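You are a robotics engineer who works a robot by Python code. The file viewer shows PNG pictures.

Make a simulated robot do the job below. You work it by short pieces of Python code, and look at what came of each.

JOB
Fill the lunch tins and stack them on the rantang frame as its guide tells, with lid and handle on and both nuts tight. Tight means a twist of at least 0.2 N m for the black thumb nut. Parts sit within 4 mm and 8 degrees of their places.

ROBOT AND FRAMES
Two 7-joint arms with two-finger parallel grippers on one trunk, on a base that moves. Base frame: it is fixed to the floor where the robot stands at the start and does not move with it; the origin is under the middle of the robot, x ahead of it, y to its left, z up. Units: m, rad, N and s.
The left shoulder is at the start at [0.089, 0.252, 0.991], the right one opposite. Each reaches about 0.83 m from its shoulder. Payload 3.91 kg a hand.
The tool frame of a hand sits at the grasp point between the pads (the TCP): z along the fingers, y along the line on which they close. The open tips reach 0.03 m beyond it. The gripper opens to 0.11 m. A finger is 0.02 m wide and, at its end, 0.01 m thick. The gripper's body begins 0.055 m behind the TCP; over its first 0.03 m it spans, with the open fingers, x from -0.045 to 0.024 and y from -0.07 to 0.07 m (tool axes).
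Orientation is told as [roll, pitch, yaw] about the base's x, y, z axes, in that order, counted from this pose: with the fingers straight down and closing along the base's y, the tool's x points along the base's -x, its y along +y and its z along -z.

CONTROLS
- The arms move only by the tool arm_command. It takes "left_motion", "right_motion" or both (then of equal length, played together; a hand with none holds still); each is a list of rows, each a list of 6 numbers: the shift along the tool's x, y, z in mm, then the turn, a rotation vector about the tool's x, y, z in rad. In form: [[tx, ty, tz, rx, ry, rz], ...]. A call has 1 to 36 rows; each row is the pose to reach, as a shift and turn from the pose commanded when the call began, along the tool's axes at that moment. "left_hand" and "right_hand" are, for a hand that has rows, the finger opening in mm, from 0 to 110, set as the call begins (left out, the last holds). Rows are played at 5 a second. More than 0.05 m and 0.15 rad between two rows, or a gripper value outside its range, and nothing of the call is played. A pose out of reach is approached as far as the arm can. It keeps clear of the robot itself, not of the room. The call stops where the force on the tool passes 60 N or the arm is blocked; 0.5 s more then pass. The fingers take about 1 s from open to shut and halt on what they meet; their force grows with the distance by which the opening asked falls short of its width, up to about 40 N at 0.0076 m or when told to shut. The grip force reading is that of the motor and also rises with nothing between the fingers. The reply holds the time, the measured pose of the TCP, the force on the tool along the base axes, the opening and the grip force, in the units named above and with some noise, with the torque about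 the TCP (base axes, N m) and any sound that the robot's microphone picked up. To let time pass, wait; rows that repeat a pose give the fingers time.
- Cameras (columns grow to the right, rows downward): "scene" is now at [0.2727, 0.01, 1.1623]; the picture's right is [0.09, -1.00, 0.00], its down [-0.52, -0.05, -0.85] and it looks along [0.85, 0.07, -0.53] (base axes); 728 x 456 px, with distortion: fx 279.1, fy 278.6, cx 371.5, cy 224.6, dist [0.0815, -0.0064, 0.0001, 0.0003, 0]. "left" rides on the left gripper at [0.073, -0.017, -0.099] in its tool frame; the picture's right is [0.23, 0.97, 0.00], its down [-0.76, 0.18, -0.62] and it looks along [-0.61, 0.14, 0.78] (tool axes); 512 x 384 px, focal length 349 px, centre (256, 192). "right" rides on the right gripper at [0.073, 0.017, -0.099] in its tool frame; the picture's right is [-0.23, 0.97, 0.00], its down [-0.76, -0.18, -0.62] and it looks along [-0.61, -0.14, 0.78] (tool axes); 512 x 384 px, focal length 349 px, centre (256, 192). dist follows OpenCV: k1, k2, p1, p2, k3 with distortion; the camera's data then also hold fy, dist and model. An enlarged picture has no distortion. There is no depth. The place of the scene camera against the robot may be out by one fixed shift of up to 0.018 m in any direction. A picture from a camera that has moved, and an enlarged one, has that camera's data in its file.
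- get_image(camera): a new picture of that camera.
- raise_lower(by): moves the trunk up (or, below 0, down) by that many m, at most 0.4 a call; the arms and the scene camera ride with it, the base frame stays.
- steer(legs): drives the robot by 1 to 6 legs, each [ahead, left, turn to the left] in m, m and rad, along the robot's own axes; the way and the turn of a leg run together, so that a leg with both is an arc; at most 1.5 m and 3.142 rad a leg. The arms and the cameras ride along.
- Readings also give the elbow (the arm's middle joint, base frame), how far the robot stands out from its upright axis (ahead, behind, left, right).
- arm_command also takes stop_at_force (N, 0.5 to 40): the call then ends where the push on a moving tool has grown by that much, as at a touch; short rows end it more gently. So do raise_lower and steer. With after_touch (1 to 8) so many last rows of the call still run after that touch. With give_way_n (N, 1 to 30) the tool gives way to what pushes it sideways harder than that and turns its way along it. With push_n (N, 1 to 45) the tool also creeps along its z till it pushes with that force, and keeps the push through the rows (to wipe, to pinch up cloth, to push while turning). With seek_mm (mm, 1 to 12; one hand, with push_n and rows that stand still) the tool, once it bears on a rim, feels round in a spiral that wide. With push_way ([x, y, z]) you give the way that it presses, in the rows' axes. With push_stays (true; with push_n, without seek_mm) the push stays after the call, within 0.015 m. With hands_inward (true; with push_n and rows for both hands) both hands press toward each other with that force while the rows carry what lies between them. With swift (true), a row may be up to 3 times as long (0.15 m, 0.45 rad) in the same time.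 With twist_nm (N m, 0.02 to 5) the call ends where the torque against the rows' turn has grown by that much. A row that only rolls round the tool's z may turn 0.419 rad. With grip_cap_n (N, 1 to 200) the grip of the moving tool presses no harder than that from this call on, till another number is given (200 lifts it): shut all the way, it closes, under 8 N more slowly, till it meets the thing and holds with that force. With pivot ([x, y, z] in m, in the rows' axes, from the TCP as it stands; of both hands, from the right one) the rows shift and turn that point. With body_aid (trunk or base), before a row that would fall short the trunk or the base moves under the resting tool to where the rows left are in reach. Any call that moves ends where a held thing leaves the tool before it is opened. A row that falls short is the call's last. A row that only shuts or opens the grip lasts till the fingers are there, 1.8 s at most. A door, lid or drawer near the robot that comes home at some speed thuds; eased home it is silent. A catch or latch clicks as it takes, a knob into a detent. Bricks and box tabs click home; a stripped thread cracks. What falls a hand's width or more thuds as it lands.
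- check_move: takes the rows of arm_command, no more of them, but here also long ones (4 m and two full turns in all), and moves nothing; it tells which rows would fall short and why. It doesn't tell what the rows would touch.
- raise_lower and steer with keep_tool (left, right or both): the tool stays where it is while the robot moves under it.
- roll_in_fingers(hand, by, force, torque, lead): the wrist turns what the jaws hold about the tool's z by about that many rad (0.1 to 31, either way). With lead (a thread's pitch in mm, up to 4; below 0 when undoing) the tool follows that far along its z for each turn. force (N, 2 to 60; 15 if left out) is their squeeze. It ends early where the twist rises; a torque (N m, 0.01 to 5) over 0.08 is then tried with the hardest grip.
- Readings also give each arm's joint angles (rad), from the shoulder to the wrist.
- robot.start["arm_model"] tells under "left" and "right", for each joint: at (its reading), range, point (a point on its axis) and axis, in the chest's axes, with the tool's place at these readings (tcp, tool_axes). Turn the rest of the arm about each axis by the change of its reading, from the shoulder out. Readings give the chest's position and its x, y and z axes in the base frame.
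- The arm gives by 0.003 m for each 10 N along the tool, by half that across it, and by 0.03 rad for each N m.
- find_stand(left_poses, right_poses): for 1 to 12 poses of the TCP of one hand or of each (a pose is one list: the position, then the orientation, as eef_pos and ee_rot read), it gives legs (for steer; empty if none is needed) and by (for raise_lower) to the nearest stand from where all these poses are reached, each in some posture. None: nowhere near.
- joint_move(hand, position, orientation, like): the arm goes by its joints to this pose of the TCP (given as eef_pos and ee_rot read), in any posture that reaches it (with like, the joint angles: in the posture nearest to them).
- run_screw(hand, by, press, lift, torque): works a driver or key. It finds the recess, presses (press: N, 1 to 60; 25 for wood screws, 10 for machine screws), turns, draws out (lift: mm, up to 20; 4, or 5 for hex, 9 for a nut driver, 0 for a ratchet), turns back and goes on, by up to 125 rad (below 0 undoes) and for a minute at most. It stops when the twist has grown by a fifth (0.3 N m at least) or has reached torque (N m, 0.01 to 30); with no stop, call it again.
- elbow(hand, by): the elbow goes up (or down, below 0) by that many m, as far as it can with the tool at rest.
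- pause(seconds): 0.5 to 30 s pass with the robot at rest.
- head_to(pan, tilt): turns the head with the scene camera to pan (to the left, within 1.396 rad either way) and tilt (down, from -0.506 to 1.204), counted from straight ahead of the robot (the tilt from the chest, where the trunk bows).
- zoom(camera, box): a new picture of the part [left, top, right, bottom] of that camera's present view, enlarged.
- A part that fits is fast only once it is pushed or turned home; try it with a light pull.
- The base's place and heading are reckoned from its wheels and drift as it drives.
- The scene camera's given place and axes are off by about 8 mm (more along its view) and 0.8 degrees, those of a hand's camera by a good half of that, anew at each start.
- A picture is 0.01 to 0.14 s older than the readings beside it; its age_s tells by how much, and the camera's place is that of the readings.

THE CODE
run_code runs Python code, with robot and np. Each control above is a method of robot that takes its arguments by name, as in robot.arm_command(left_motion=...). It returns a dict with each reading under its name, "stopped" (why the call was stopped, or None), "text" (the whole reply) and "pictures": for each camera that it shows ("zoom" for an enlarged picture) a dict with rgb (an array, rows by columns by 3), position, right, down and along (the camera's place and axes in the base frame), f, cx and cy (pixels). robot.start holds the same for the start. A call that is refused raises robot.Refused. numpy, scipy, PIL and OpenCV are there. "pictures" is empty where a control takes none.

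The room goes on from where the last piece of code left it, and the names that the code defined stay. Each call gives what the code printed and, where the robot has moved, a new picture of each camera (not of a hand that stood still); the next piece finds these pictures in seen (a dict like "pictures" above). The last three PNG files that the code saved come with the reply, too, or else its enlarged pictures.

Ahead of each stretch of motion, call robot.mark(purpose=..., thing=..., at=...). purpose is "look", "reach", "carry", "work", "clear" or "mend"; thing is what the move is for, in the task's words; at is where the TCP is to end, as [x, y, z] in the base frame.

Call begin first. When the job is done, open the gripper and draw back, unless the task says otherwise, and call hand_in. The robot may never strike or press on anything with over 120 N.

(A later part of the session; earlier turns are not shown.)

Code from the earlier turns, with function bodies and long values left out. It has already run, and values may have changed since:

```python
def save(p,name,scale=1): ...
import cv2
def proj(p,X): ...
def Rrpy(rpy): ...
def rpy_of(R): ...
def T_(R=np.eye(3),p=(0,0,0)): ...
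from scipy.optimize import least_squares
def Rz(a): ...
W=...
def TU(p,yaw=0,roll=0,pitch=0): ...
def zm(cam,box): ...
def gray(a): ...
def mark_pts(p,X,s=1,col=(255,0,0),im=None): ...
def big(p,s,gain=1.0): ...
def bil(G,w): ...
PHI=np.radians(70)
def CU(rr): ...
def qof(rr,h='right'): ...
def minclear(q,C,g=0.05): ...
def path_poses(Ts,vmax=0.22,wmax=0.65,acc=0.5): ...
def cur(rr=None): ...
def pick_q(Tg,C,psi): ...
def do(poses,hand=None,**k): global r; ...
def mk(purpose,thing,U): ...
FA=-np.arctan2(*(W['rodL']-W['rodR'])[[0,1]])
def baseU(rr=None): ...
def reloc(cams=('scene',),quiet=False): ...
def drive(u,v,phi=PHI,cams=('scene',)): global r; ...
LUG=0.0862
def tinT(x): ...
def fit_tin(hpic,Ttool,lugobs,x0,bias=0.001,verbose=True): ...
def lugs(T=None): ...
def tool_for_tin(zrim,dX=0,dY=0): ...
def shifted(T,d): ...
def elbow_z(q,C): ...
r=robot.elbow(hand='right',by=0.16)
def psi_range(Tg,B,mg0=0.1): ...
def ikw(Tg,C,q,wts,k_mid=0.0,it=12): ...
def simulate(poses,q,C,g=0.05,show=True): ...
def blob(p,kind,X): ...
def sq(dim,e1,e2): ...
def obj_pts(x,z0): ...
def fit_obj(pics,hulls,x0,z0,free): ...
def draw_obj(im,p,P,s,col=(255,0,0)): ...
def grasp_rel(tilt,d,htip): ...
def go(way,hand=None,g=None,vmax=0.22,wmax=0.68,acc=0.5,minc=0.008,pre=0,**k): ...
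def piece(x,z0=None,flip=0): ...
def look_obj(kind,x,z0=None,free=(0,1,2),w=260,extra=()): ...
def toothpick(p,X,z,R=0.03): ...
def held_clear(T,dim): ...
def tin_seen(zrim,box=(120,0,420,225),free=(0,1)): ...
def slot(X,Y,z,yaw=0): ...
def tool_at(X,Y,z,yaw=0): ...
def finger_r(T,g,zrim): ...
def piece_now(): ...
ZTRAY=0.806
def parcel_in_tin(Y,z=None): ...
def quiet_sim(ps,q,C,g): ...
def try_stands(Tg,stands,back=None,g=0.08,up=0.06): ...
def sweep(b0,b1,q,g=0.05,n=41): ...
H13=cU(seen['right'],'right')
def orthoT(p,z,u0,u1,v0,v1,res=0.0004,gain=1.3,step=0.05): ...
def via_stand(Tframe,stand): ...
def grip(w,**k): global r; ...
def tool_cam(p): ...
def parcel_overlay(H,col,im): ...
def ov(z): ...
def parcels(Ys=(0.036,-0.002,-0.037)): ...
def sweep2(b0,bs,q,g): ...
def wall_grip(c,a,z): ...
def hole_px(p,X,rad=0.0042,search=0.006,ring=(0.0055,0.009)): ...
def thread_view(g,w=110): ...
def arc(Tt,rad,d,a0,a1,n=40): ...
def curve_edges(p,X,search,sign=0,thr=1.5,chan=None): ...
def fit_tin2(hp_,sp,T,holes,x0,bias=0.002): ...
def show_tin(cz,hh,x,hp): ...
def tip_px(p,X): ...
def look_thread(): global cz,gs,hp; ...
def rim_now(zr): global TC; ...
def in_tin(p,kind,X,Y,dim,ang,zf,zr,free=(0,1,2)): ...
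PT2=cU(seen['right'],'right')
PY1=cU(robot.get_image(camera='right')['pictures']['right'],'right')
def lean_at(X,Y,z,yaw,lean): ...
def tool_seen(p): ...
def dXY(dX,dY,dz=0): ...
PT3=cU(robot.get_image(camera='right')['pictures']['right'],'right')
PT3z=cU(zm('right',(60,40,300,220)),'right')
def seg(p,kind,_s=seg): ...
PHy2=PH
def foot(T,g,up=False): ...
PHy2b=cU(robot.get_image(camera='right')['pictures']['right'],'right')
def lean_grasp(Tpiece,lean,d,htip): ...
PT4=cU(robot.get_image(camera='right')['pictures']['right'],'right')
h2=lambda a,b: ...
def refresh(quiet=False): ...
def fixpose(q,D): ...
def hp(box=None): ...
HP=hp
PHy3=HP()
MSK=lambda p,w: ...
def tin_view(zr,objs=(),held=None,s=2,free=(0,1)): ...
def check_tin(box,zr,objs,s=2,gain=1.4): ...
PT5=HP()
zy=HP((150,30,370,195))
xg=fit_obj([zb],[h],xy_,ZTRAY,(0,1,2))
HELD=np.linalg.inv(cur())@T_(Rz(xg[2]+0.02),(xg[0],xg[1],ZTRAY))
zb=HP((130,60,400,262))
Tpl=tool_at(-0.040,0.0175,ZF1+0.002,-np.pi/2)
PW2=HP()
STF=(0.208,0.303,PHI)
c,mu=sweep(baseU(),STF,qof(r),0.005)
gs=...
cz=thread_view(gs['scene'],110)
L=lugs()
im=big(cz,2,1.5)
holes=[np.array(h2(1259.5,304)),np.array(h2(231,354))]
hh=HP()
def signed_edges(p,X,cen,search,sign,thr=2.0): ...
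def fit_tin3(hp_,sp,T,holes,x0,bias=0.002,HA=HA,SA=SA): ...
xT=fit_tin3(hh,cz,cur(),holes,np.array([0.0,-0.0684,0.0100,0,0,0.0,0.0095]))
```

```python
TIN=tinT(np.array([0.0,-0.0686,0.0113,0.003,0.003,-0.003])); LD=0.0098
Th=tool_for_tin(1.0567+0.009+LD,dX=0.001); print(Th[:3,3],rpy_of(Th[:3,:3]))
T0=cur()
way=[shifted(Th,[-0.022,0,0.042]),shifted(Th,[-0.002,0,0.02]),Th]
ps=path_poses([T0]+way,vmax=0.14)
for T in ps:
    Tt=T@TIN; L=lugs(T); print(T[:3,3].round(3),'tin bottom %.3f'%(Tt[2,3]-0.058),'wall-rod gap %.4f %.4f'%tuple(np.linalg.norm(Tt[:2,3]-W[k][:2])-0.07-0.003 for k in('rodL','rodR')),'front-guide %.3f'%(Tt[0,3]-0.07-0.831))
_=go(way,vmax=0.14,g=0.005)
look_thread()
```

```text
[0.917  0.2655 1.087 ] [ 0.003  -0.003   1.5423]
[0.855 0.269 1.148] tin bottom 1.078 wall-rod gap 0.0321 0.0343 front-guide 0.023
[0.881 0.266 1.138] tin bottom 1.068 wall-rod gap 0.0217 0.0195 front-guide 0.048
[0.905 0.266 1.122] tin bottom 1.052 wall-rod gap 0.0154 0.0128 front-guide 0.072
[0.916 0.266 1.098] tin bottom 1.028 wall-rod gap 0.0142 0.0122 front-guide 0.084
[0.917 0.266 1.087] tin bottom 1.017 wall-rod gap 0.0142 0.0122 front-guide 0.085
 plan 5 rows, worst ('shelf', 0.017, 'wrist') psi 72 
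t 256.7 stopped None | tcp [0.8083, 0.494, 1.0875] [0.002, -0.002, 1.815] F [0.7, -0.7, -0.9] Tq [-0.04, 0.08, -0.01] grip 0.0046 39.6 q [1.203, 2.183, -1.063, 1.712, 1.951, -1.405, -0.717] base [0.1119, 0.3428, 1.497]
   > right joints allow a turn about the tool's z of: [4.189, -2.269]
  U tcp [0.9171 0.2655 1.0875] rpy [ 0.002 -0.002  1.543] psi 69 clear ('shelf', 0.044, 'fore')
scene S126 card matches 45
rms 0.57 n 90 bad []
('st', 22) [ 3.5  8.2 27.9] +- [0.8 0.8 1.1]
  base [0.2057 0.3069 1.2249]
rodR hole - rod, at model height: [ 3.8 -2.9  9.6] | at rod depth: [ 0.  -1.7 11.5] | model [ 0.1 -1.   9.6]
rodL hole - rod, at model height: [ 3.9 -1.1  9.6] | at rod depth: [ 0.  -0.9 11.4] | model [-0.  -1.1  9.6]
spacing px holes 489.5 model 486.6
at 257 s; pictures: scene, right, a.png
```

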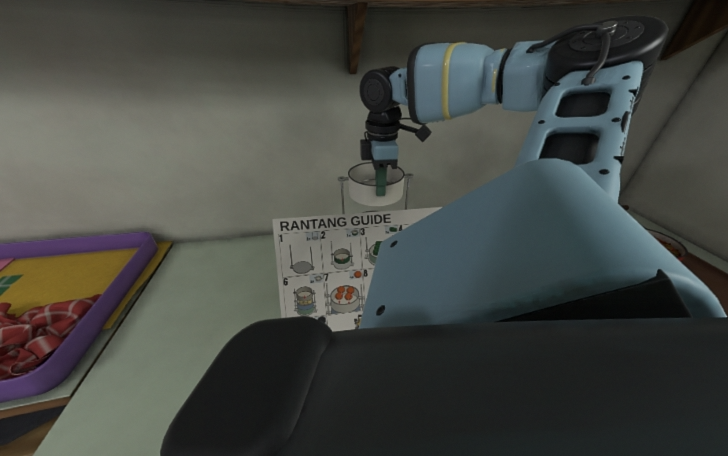

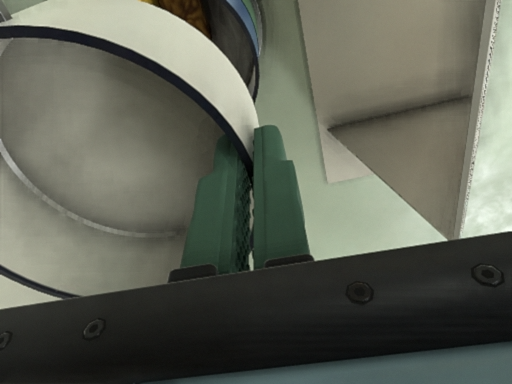

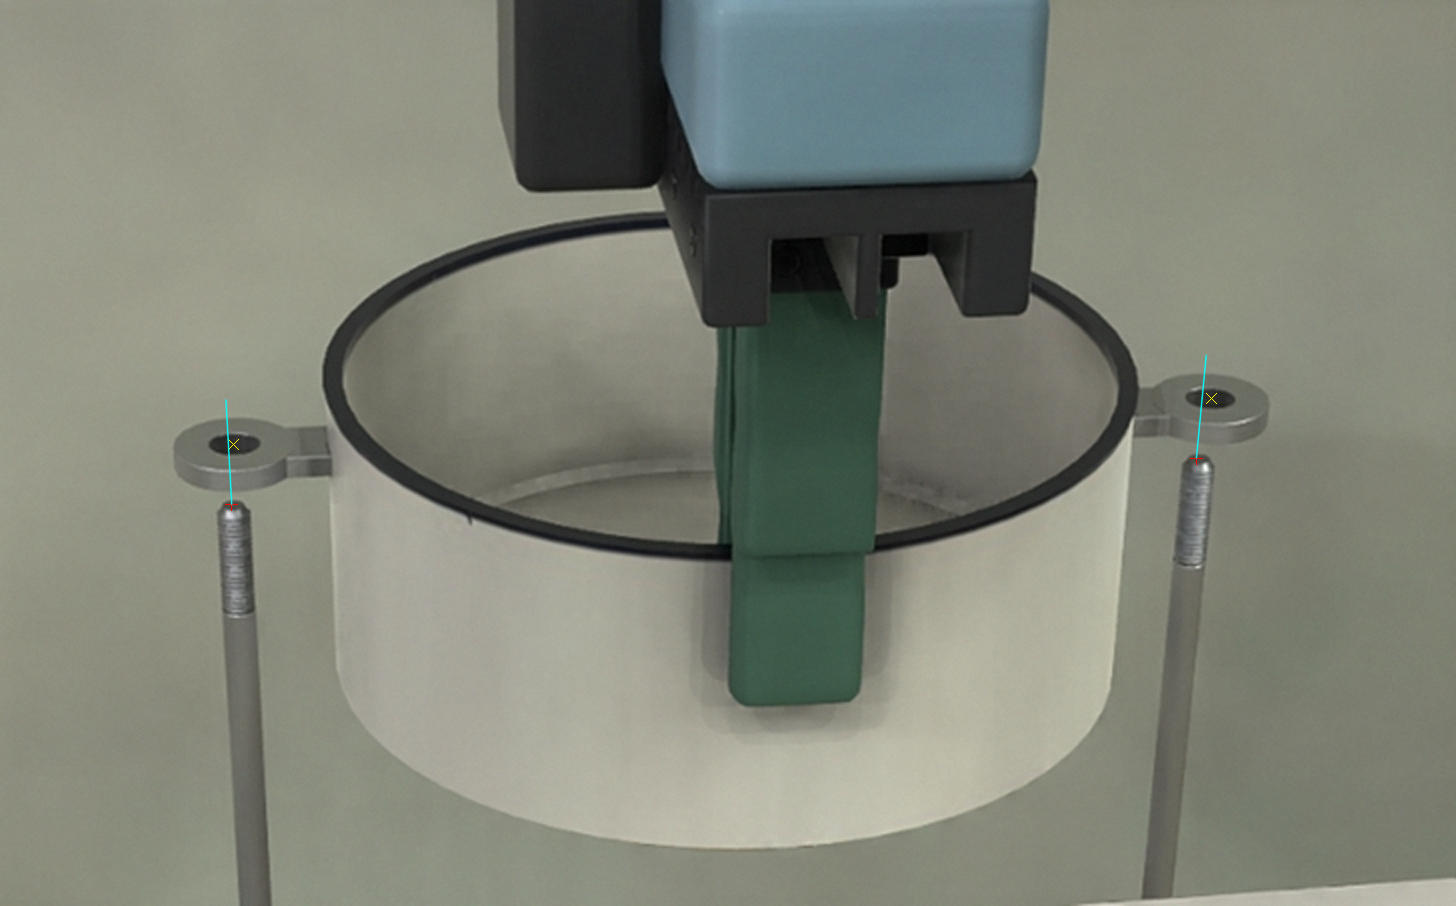

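```python
T0=cur()
_=do([shifted(T0,dXY(-0.0006,0.0003,-z_)) for z_ in (0.003,0.007,0.011,0.015,0.019,0.024)],stop_at_force=3)
cz=thread_view(gs['scene'],100); save(big(cz,2,1.5),'a.png')
```

```text
t 258.3 stopped None | tcp [0.8079, 0.4951, 1.0633] [0.002, -0.003, 1.813] F [0.0, 0.5, -1.5] Tq [-0.04, 0.08, -0.02] grip 0.0045 39.6 q [1.208, 2.168, -1.122, 1.728, 1.93, -1.344, -0.709] base [0.1119, 0.3428, 1.497]
   > right joints allow a turn about the tool's z of: [4.189, -2.269]
  U tcp [0.917  0.2666 1.0633] rpy [ 0.002 -0.003  1.541] psi 67 clear ('shelf', 0.06, 'fore')
at 258 s; pictures: scene, right, a.png
```

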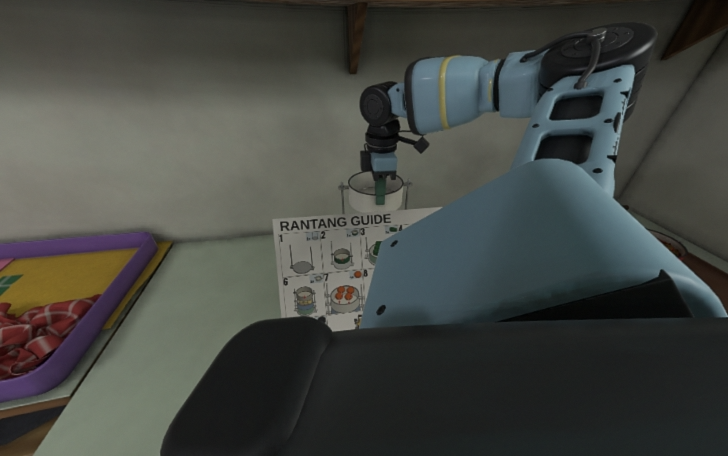

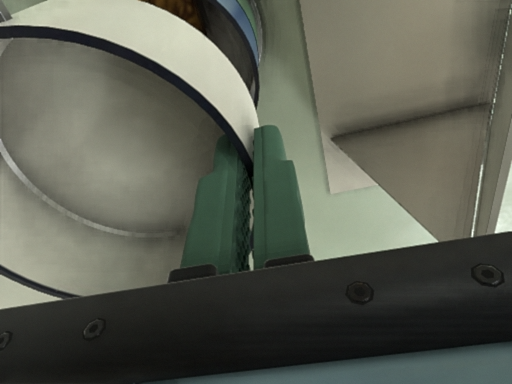

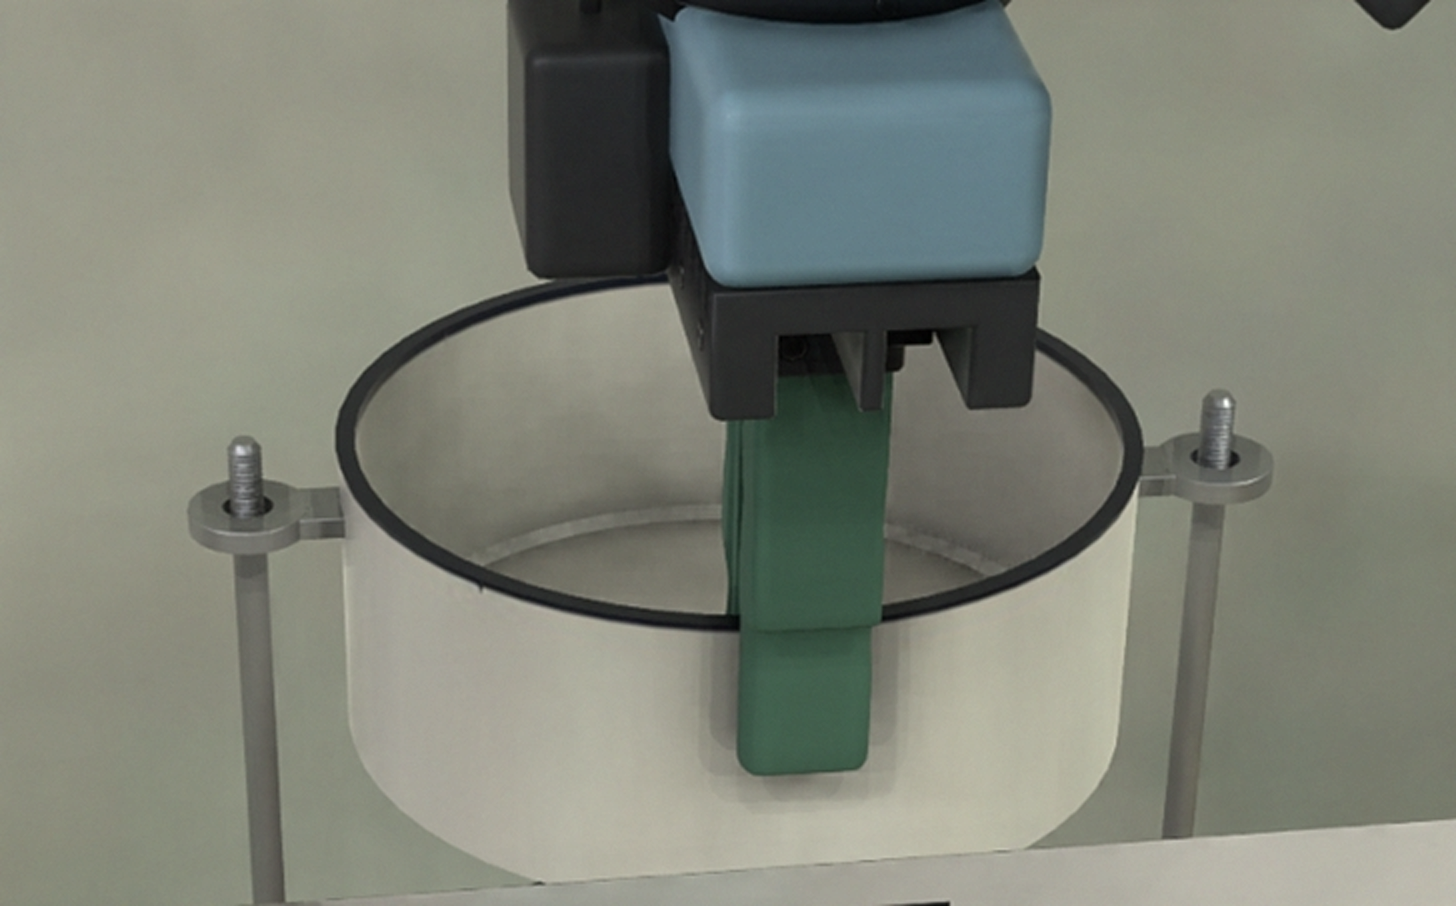

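```python
T0=cur()
_=go([shifted(T0,dXY(0,0.0004,1.003-T0[2,3]))],vmax=0.1,g=0.005)
T1=cur()
_=do([shifted(T1,[0,0,-z_]) for z_ in (0.004,0.008,0.012,0.015,0.018,0.021)],stop_at_force=3)
z=zm('right',(130,0,300,128)); save(big(z,2,1.3),'a.png')
```

```text
plan 4 rows, worst ('guide', 0.028, 'hand') psi 64 
t 259.6 stopped None | tcp [0.8083, 0.4942, 1.0016] [0.002, -0.003, 1.815] F [0.4, 0.3, -1.4] Tq [0.0, 0.1, -0.01] grip 0.0045 39.7 q [1.21, 2.115, -1.269, 1.742, 1.883, -1.192, -0.695] base [0.1119, 0.3428, 1.497]
   > right joints allow a turn about the tool's z of: [4.189, -2.269]
  U tcp [0.9171 0.2656 1.0016] rpy [ 0.002 -0.003  1.543] psi 62 clear ('guide', 0.029, 'hand')
t 261.4 stopped stopped in row 6 (right hand): the force on the tool changed by as much as was asked; the commanded pose now lies on the row's line, as far along as the tool got | tcp [0.8071, 0.4962, 0.9857] [0.002, -0.002, 1.815] F [-0.5, -0.2, -1.6] Tq [0.01, 0.09, -0.02] grip 0.0045 40.6 q [1.204, 2.098, -1.304, 1.745, 1.869, -1.148, -0.686] base [0.1119, 0.3428, 1.495]
   > right joints allow a turn about the tool's z of: [4.189, -2.269]
   > stopped in row 6 (right hand): the force on the tool changed by as much as was asked; the commanded pose now lies on the row's line, as far along as the tool got
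  U tcp [0.9165 0.2679 0.9857] rpy [ 0.002 -0.002  1.543] psi 61 clear ('guide', 0.029, 'hand')
at 261 s; pictures: scene, right, a.png
```

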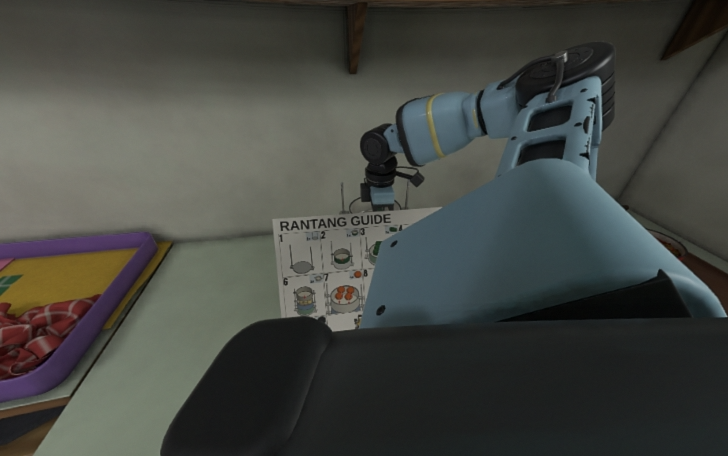

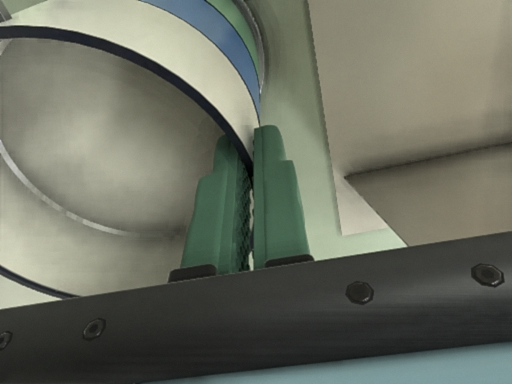

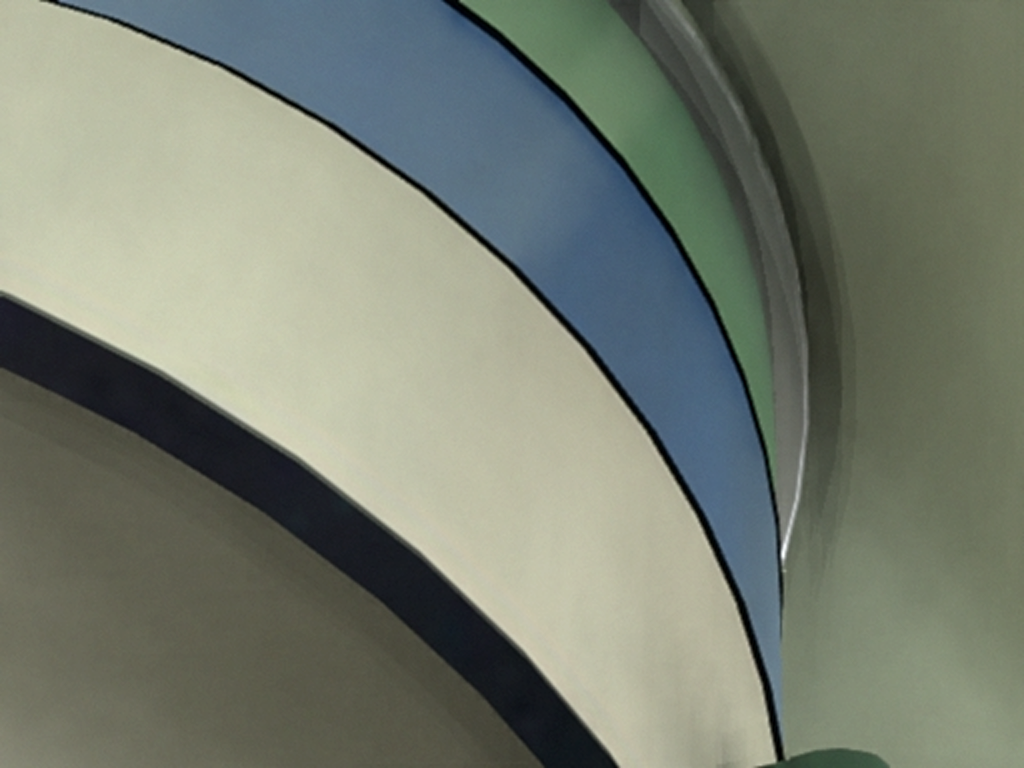

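```python
EG={'e1':(0.886,-0.36),'e2':(0.763,-0.442),'e3':(0.983,-0.493),'e4':(0.985,-0.552)}
views=dict(H13=H13,PT2=PT2,PT3=PT3,PT3z=PT3z,PT4=PT4,PT5=PT5,PY1=PY1,PHy2=PHy2,PHy2b=PHy2b,PHy3=PHy3,PW2=PW2)
tiles=[]
for e,c in EG.items():
    row=[]
    for nm,p_ in views.items():
        w=proj(p_,[*c,0.822]); d=np.linalg.norm(np.array([*c,0.822])-p_['position']); R_=0.032*p_['f']/d
        if (np.array([*c,0.822])-p_['position'])@p_['along']>0 and R_*0.6<w[0]<512-R_*0.6 and R_*0.6<w[1]<290:
            M=np.array([[80/R_,0,80-w[0]*80/R_],[0,80/R_,80-w[1]*80/R_]]); t=np.clip(cv2.warpAffine(np.asarray(p_['rgb']),M,(160,160),flags=cv2.INTER_CUBIC)*1.4,0,255).astype(np.uint8)
            cv2.putText(t,e+' '+nm,(2,12),0,0.4,(255,255,255),1); row.append(t)
    row=(row+[np.zeros((160,160,3),np.uint8)]*8)[:8]; tiles.append(np.hstack(row))
save(np.vstack(tiles),'a.png')
```

```text
at 261 s; pictures: a.png
```

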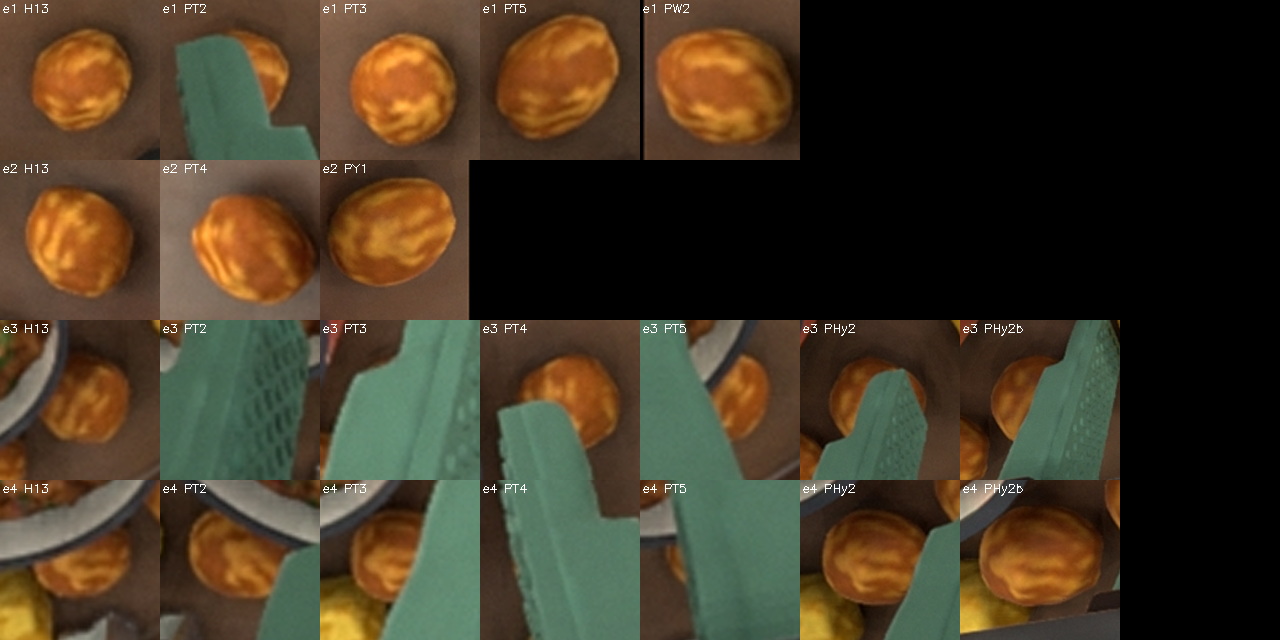

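```python
ED=[0.039,0.039,0.032,1,1]
for e,vs in(('e1',('H13','PT3z','PT5','PW2')),('e2',('H13','PT4','PY1')),('e4',('PHy2','PHy2b'))):
    for nm in vs:
        p_=views[nm]
        try:
            h=blob(p_,'orange',[*EG[e],0.822]); print(e,nm,end=' '); x=fit_obj([p_],[h],[*EG[e],0,*ED],ZTRAY,(0,1,2,3,4))
        except Exception as ex: print(ex)
```

```text
e1 H13    obj [ 0.886  -0.3598  0.1871  0.0373  0.0402  0.032   1.      1.    ] med 0.25 max 0.9
e1 PT3z    obj [ 0.8902 -0.3622 -0.2484  0.0359  0.0387  0.032   1.      1.    ] med 0.31 max 5.3
e1 PT5    obj [ 0.8836 -0.3613 -0.3998  0.0393  0.0387  0.032   1.      1.    ] med 0.31 max 1.3
e1 PW2    obj [ 0.8888 -0.3577 -0.2072  0.0359  0.0432  0.032   1.      1.    ] med 0.76 max 2.0
e2 H13    obj [ 0.7636 -0.4419 -0.016   0.0382  0.0371  0.032   1.      1.    ] med 0.43 max 1.1
e2 PT4    obj [ 0.7682 -0.4451 -0.102   0.0402  0.0353  0.032   1.      1.    ] med 0.35 max 1.0
e2 PY1    obj [ 0.759  -0.4488 -0.2689  0.0394  0.0372  0.032   1.      1.    ] med 0.36 max 1.5
e4 PHy2    obj [ 0.9868 -0.556   0.4571  0.0392  0.0613  0.032   1.      1.    ] med 1.3 max 8.0
e4 PHy2b    obj [ 0.984  -0.5488  0.3463  0.0367  0.0533  0.032   1.      1.    ] med 0.48 max 1.6
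at 261 s; pictures: none, as the robot has not moved
```

```python
ZR2=0.976; ZF2=ZR2-0.0482; TC=np.array([0.9855,0.2655]); ED=[0.038,0.038,0.032,1,1]
def body_gap(T):
    """exact-ish gap between the rods and the hand's boxes"""
    B=[((-0.025,-0.060,-0.105),(0.025,0.060,-0.055)),((-0.047,-0.022,-0.11),(-0.02,0.022,-0.06)),((0.062,0.002,-0.125),(0.099,0.034,-0.088)),((0.02,0.0,-0.135),(0.07,0.022,-0.105))]
    Ti=np.linalg.inv(T); out=[]
    for k in('rodL','rodR'):
        P=np.array([[*W[k][:2],z_] for z_ in np.linspace(0.95,1.0567,55)])@Ti[:3,:3].T+Ti[:3,3]
        out.append(round(min(np.linalg.norm(np.maximum(0,np.maximum(np.array(lo)-P,P-np.array(hi))),axis=1).min() for lo,hi in B)-0.003,4))
    return out
def egg_grasp(Tp,lean): return Tp@T_(p=(0,0,0.016))@T_(Rrpy([0,-lean,0]))@T_(p=(0,0,-0.0215))
SL={'BL':(-0.023,0.023,1,1),'FR':(0.023,-0.023,1,-1),'BR':(0.023,0.023,-1,1),'FL':(-0.023,-0.023,-1,-1)}
for k,(X,Y,sy,sl) in SL.items():
    for yaw,lean in((45,0),(48,6),(45,8)):
        T=egg_grasp(slot(X,Y,ZF2,np.radians(sy*yaw)),np.radians(sl*lean)); q=pick_q(T,CU(r),50)
        print(k,yaw,lean,T[:3,3].round(3),body_gap(T),minclear(q,CU(r),0.044),finger_r(T,0.044,ZR2))
```

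```text
BL 45 0 [1.009 0.288 0.965] [np.float64(-0.0001), np.float64(0.0607)] ('rodL', 0.005, 'hand') 0.0576
BL 48 6 [1.008 0.286 0.965] [np.float64(0.0112), np.float64(0.0557)] ('rodL', 0.015, 'hand') 0.0576
BL 45 8 [1.007 0.286 0.965] [np.float64(0.0108), np.float64(0.0494)] ('rodL', 0.015, 'hand') 0.056
FR 45 0 [0.962 0.243 0.965] [np.float64(0.0568), np.float64(0.0013)] ('rodR', 0.007, 'hand') 0.0576
FR 48 6 [0.963 0.245 0.965] [np.float64(0.0465), np.float64(0.0123)] ('rodR', 0.016, 'hand') 0.0576
FR 45 8 [0.964 0.245 0.965] [np.float64(0.0452), np.float64(0.012)] ('rodR', 0.017, 'hand') 0.056
BR 45 0 [1.008 0.242 0.965] [np.float64(0.0234), np.float64(0.0014)] ('rodR', 0.007, 'hand') 0.0576
BR 48 6 [1.006 0.244 0.965] [np.float64(0.0185), np.float64(0.0125)] ('rodL', 0.013, 'hand') 0.0576
BR 45 8 [1.006 0.244 0.965] [np.float64(0.0234), np.float64(0.0121)] ('rodL', 0.017, 'hand') 0.056
FL 45 0 [0.963 0.289 0.965] [np.float64(-0.0002), np.float64(0.0586)] ('rodL', 0.005, 'hand') 0.0576
FL 48 6 [0.965 0.287 0.965] [np.float64(0.011), np.float64(0.0483)] ('rodL', 0.015, 'hand') 0.0576
FL 45 8 [0.965 0.287 0.965] [np.float64(0.0106), np.float64(0.047)] ('rodL', 0.015, 'hand') 0.056
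at 261 s; pictures: none, as the robot has not moved
```

```python
T0=cur(); Tt=TU((0.918,0.262,1.045),np.radians(62))
mk('clear','white tin',Tt)
_=go([shifted(T0,[0,0,0.032]),Tt],hand=24,pre=2,g=0.024)
L8=np.radians(8)
Te=egg_grasp(T_(Rz(np.radians(46)),(0.887,-0.360,ZTRAY)),L8)
try_stands(Te,[(-0.2,70),(-0.12,66),(-0.08,62),(-0.02,58),(0.03,55)],g=0.05)
z,xr=check_tin((10,0,330,240),ZR2,[])
```

```text
plan 9 rows, worst ('guide', 0.028, 'hand') psi 66 
t 263.9 stopped None | tcp [0.8115, 0.4902, 1.0457] [-0.002, -0.002, 1.354] F [-0.8, 0.5, 0.9] Tq [-0.02, -0.01, -0.02] grip 0.0235 0.0 q [1.147, 2.18, -1.161, 1.733, 1.955, -1.253, -0.276] base [0.1119, 0.3428, 1.497]
   > right joints allow a turn about the tool's z of: [3.84, -2.793]
  U tcp [0.9191 0.2609 1.0457] rpy [-0.002 -0.002  1.082] psi 62 clear ('guide', 0.048, 'hand')
-0.2 70 rows 9 psi 43 -> 62 True margin 0.18 0.19 clear 0.065 q4 1.76 from [ 0.93 -0.25]
-0.12 66 rows 9 psi 46 -> 60 True margin 0.17 0.18 clear 0.067 q4 1.64 from [ 0.92 -0.22]
-0.08 62 rows 9 psi 47 -> 61 True margin 0.23 0.23 clear 0.073 q4 1.57 from [ 0.91 -0.23]
-0.02 58 rows 9 psi 48 -> 61 True margin 0.27 0.27 clear 0.081 q4 1.44 from [ 0.9  -0.22]
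0.03 55 rows 9 psi 49 -> 62 True margin 0.31 0.31 clear 0.089 q4 1.30 from [ 0.89 -0.2 ]
   fit [0.9849 0.2659 0.9757 0.0668 0.     0.    ] med 0.22 n [118]
at 264 s; pictures: scene, right, a.png
```

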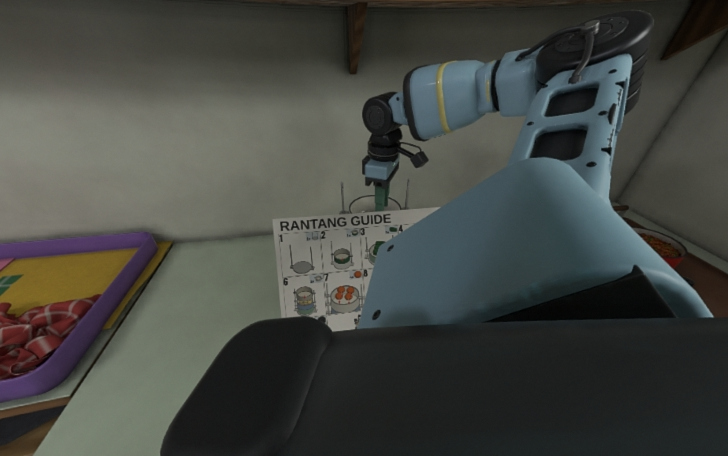

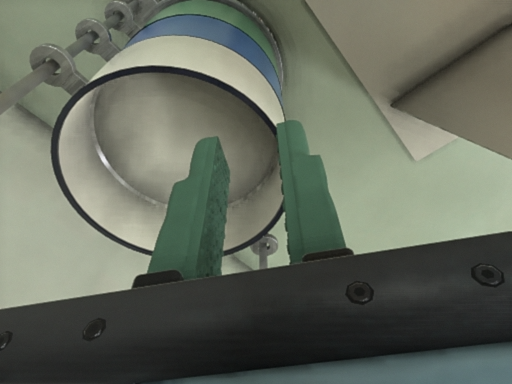

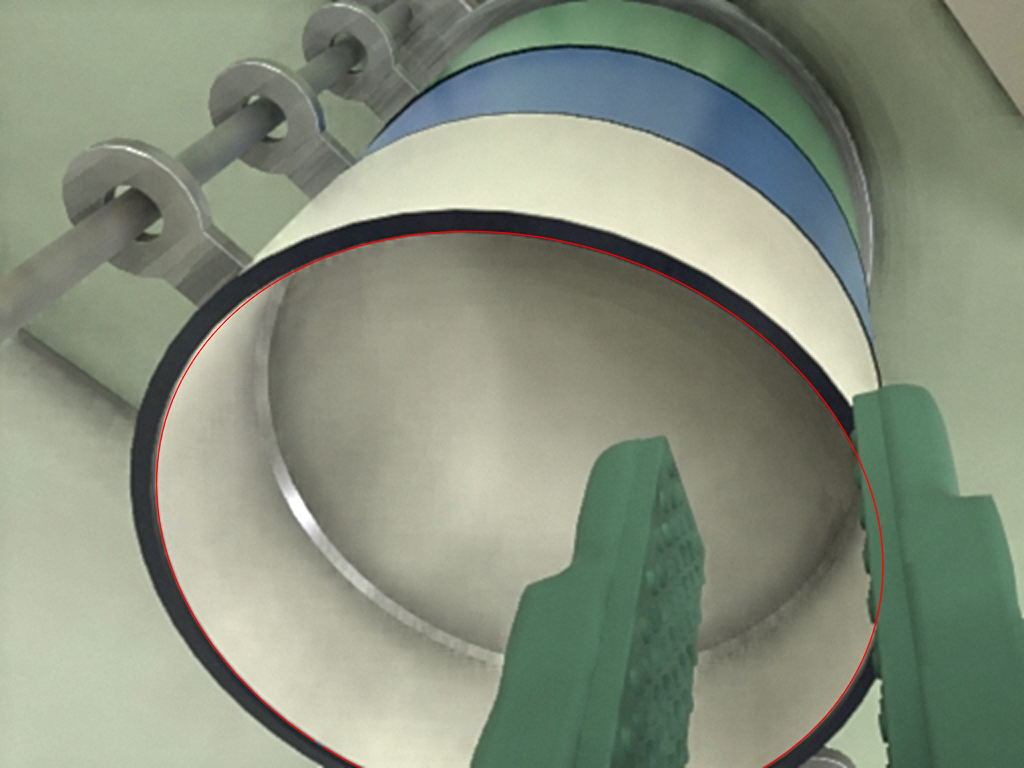

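```python
ZR2=0.9757; ZF2=ZR2-0.0482
st=(0.208,-0.05,np.radians(59)); c,mu=sweep(baseU(),st,qof(r),0.024)
mk('reach','orange piece 1',Te)
gs=drive(*st)
def hover_egg(Te,c,h=0.045,via=(0.0,0.03,0.06),w=52):
    global zy,xe
    Tp=shifted(Te,-h*Te[:3,2])
    go([shifted(Tp,via),Tp],hand=w)
    zy=HP((150,30,370,195)); hl=blob(zy,'orange',[*c,0.822])
    xe=fit_obj([zy],[hl],[*c,0,*ED],ZTRAY,(0,1,2,3,4))
    im=big(zy,2,1.3); draw_obj(im,zy,obj_pts(xe,ZTRAY),2); cv2.polylines(im,[(hl*2).astype(np.int32)],True,(0,255,255),1); save(im,'a.png')
hover_egg(Te,(0.887,-0.360))
```

```text
sweep worst ('rodR', 0.032, 'hand') [0.921 0.187 1.046] max base u 0.216 tool end [ 0.898 -0.233  1.046]
leg [-0.3219 -0.1555 -0.1952]
t 266.6 stopped None | tcp [0.9234, 0.0043, 1.0458] [-0.001, -0.002, 1.152] F [0.0, 0.0, -0.4] Tq [0.03, 0.04, -0.01] grip 0.0235 0.1 q [1.147, 2.18, -1.162, 1.733, 1.955, -1.253, -0.278] base [0.2081, 0.0056, 1.295]
scene S127 card matches 81
rms 0.49 n 81 bad []
('st', 23) [ 3.2  4.2 34.7] +- [0.6 0.6 1. ]
  base [ 0.2066 -0.0461  1.0297]
  U tcp [ 0.8965 -0.2349  1.0458] rpy [-0.001 -0.002  0.887] psi 62 clear ('shelf', 0.082, 'fore')
 plan 7 rows, worst ('shelf', 0.088, 'fore') psi 51 
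t 268.4 stopped None | tcp [0.942, -0.1255, 0.8877] [0.0, -0.136, 1.073] F [0.4, -0.6, -0.2] Tq [-0.01, 0.02, 0.02] grip 0.0514 0.1 q [1.471, 2.18, -1.887, 1.566, 2.009, -0.784, -0.625] base [0.2081, 0.0053, 1.295]
   > right joints allow a turn about the tool's z of: [4.189, -2.443]
  U tcp [ 0.8804 -0.365   0.8877] rpy [ 0.    -0.136  0.808] psi 50 clear ('shelf', 0.212, 'fore')
   obj [ 0.8848 -0.3652  0.1056  0.036   0.0387  0.032   1.      1.    ] med 0.3 max 1.5
at 268 s; pictures: scene, right, left, a.png
```

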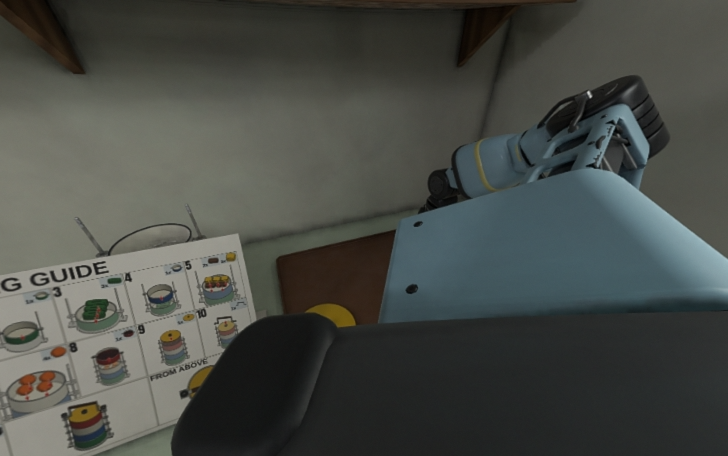

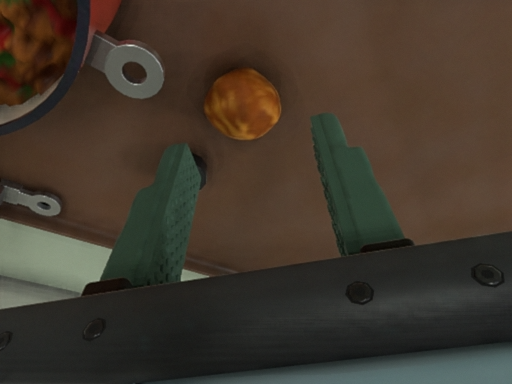

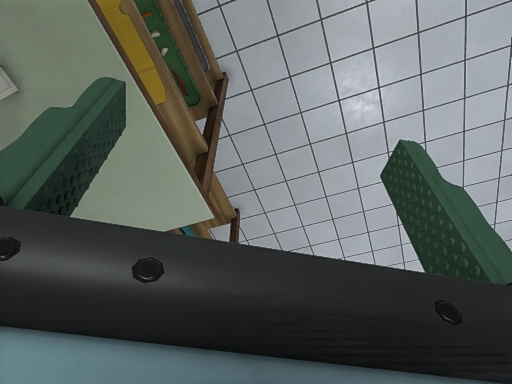

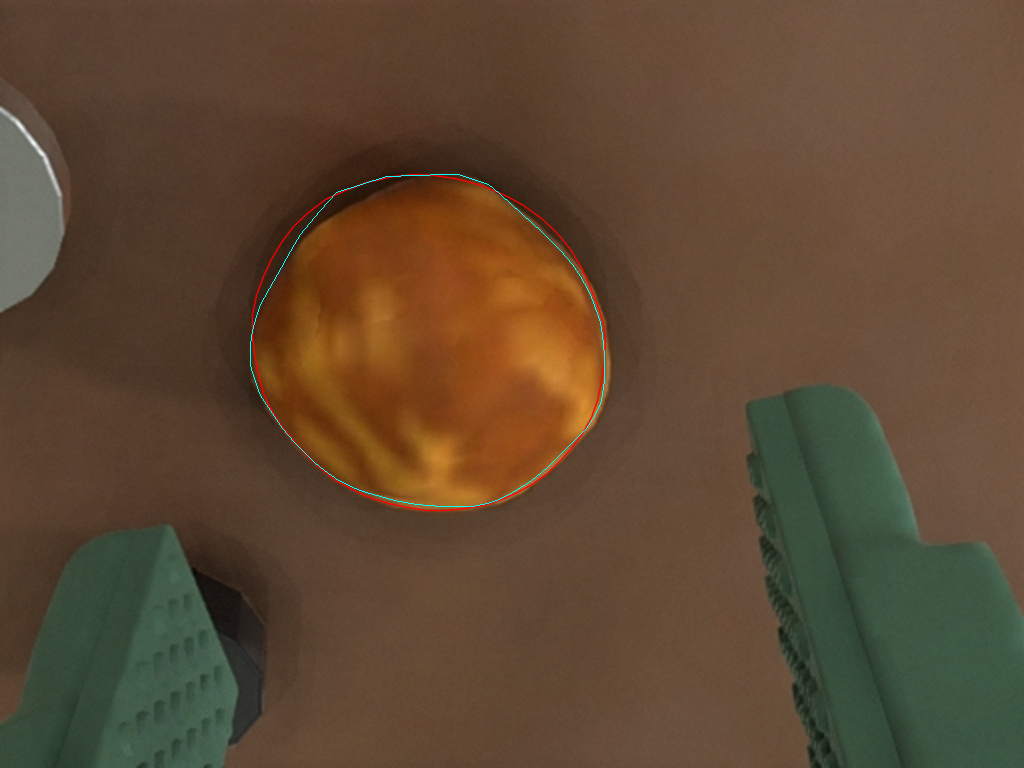

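```python
def take_egg(yaw,lean,w=48,cap=5.5):
    global HELD,xg,zb
    Tg=egg_grasp(T_(Rz(yaw),(xe[0],xe[1],ZTRAY)),lean)
    go([shifted(Tg,-0.024*Tg[:3,2]),Tg],vmax=0.12,g=0.05,hand=w)
    zb=HP((130,60,400,262)); hl=blob(zb,'orange',[xe[0],xe[1],0.822]); xg=fit_obj([zb],[hl],xe,ZTRAY,(0,1))
    im=big(zb,2,1.3); draw_obj(im,zb,obj_pts(xg,ZTRAY),2); save(im,'a.png')
    H_=np.linalg.inv(cur())@T_(Rz(yaw),(xg[0],xg[1],ZTRAY)); c_=H_@[0,0,0.016,1]; print('centre in tool',c_)
    if abs(c_[1])<0.0035 and abs(c_[0])<0.004:
        grip(0,grip_cap_n=cap)
        if r['right_finger_force']<2.5: grip(0)
        HELD=H_.copy(); HELD[1,3]=0
        zb=HP((130,60,400,262)); im=big(zb,2,1.3); show_held(im,zb,EH); save(im,'b.png')
def show_held(im,p,D,s=2):
    Th=cur()@HELD; draw_obj(im,p,(sq(D[:3],*D[3:])+[0,0,D[2]/2])@Th[:3,:3].T+Th[:3,3],s,(0,255,0))
EH=[0.038,0.033,0.032,1,1]
take_egg(np.radians(46),L8)
```

```text
plan 3 rows, worst ('shelf', 0.218, 'fore') psi 45 
t 269.5 stopped None | tcp [0.9454, -0.1275, 0.843] [0.0, -0.137, 1.065] F [-0.4, -0.4, 0.9] Tq [-0.02, 0.0, 0.01] grip 0.0476 0.0 q [1.545, 2.1, -2.035, 1.485, 2.037, -0.702, -0.656] base [0.2081, 0.0053, 1.295]
   > right joints allow a turn about the tool's z of: [4.189, -2.443]
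  U tcp [ 0.8832 -0.3679  0.843 ] rpy [ 0.    -0.137  0.8  ] psi 46 clear ('wall', 0.218, 'hand')
   obj [ 0.8832 -0.3666  0.1056  0.036   0.0387  0.032   1.      1.    ] med 0.47 max 1.8
centre in tool [0.002  0.0009 0.0209 1.    ]
t 270.8 stopped None | tcp [0.9455, -0.1277, 0.8429] [0.002, -0.137, 1.062] F [0.2, -0.4, -0.4] Tq [0.01, -0.02, -0.01] grip 0.0331 3.6 q [1.543, 2.1, -2.035, 1.487, 2.037, -0.7, -0.656] base [0.2081, 0.0053, 1.295]
   > right joints allow a turn about the tool's z of: [4.189, -2.443]
at 271 s; pictures: scene, right, a.png, b.png
```

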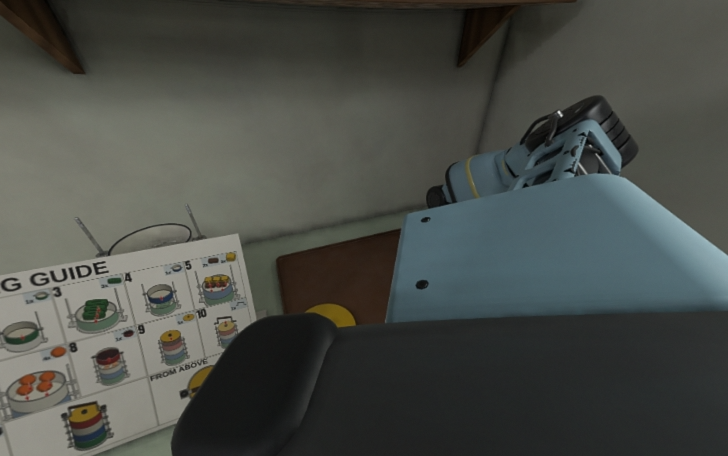

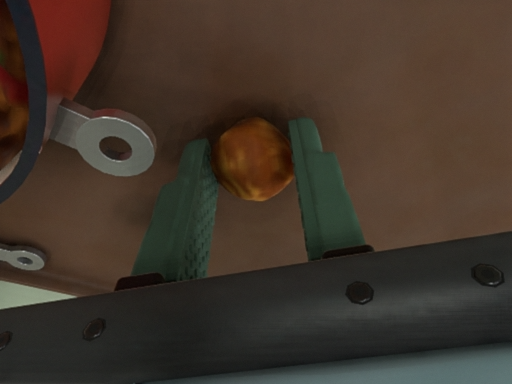

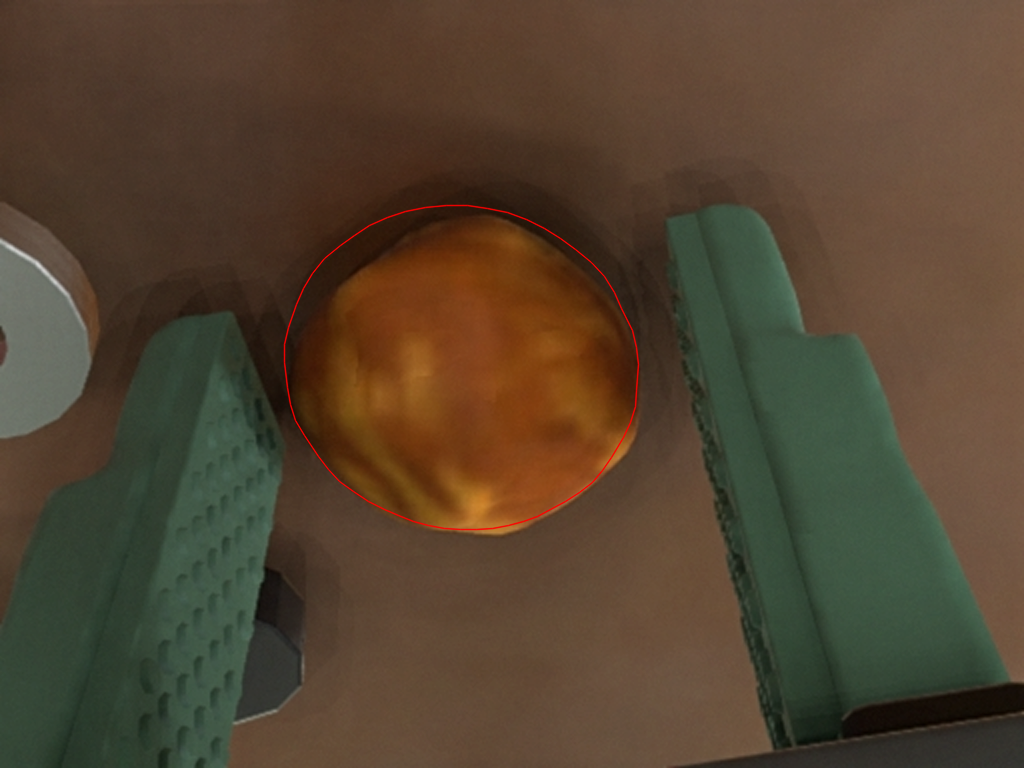

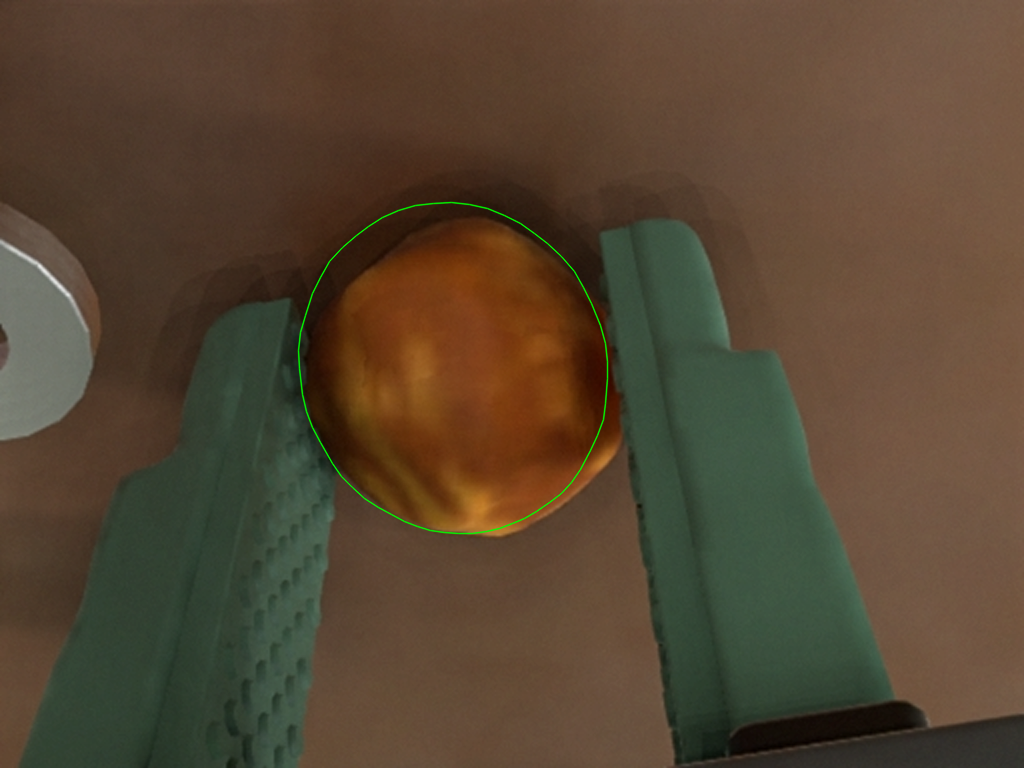

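```python
HELD[0,3]-=0.0015
STF=(0.207,0.305,PHI)
def carry_egg(key,name,lift=0.06,mid=None,tyaw=None):
    global gs,Tpl,z,xr,TC
    X,Y,sy,sl=SL[key]; yaw=np.radians(sy*46); TC=np.array([0.9855,0.2655])
    Tpl=tool_at(X,Y,ZF2,yaw)
    Ttr=T_(Rz(FA+(yaw if tyaw is None else tyaw)),(0.921,0.262,1.005))@np.linalg.inv(HELD)
    T0=cur(); way=[shifted(T0,[0,0,lift])]+([mid] if mid is not None else [])+[via_stand(Ttr,STF)]
    mk('carry',name,Tpl)
    go(way,g=0.032,wmax=0.7)
    c,mu=sweep(baseU(),STF,qof(r),0.032)
    if not(c>0.015 and r['right_grip_width']>0.024): raise RuntimeError('check')
    gs=drive(*STF)
def over_slot(key,objs,h=0.036):
    global Tpl,z,xr,TC
    X,Y,sy,sl=SL[key]; yaw=np.radians(sy*46)
    z,xr=tin_view(ZR2,objs,EH,free=(0,1,2))
    if np.linalg.norm(xr[:2]-TC)<0.004: TC=(xr[:2]+TC)/2
    Tpl=tool_at(X,Y,ZF2,yaw); T0=cur()
    way=[shifted(Tpl,[*(0.25*(T0[:2,3]-Tpl[:2,3])),0.07]),shifted(Tpl,[0,0,h])]
    print('  rod gaps',np.min([body_gap(T) for T in path_poses([T0]+way,vmax=0.15)],0),body_gap(Tpl))
    go(way,vmax=0.15,g=0.032)
    z,xr=tin_view(ZR2,objs,EH,free=(0,1,2))
carry_egg('BL','orange piece 1')
over_slot('BL',[])
```

```text
plan 9 rows, worst ('shelf', 0.092, 'fore') psi 58 
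t 273.0 stopped None | tcp [0.9216, 0.0119, 1.0429] [-0.006, -0.142, 0.848] F [0.5, 0.5, 0.0] Tq [0.01, -0.03, 0.01] grip 0.0289 6.3 q [1.122, 2.257, -1.204, 1.829, 1.974, -1.035, 0.037] base [0.2081, 0.0053, 1.295]
   > right joints allow a turn about the tool's z of: [3.491, -3.142]
  U tcp [ 0.8968 -0.2271  1.0429] rpy [-0.006 -0.142  0.583] psi 58 clear ('shelf', 0.092, 'fore')
 sweep worst ('rodR', 0.032, 'hand') [0.92  0.19  1.044] max base u 0.215 tool end [0.917 0.263 1.044]
leg [0.3179 0.1511 0.192 ]
t 275.9 stopped None | tcp [0.8163, 0.4818, 1.0414] [-0.003, -0.147, 1.04] F [-1.0, 0.3, -0.4] Tq [-0.01, -0.03, -0.02] grip 0.0289 5.5 q [1.124, 2.257, -1.206, 1.829, 1.974, -1.033, 0.033] base [0.1195, 0.3382, 1.487]
scene S128 card matches 45
rms 0.47 n 45 bad []
('st', 24) [ 3.   4.3 35.1] +- [1.1 1.1 1.5]
  base [0.208  0.2983 1.2221]
  U tcp [0.9181 0.2545 1.0414] rpy [-0.003 -0.147  0.775] psi 58 clear ('guide', 0.044, 'hand')
   fit [0.9871 0.2649 0.9722 0.0668 0.     0.    ] med 0.12 n [74]
  held: X 10.2 Y -66.6 z 1.0046
  rod gaps [0.0107 0.0409] [np.float64(0.0106), np.float64(0.0514)]
 plan 6 rows, worst ('rodL', 0.017, 'hand') psi 64 
t 277.4 stopped None | tcp [0.8942, 0.5374, 1.0004] [-0.001, -0.132, 1.038] F [-0.1, 0.7, 0.3] Tq [0.01, -0.01, -0.02] grip 0.0289 6.1 q [1.033, 1.937, -1.101, 1.393, 1.948, -1.122, -0.087] base [0.1194, 0.3383, 1.487]
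   > right joints allow a turn about the tool's z of: [3.491, -2.967]
  U tcp [1.0079 0.2878 1.0004] rpy [-0.001 -0.132  0.773] psi 62 clear ('rodL', 0.016, 'hand')
   fit [0.9838 0.2656 0.975  0.0668 0.     0.    ] med 0.02 n [60]
  held: X -24.4 Y 25.1 z 0.9636
at 277 s; pictures: scene, right, left, a.png
```

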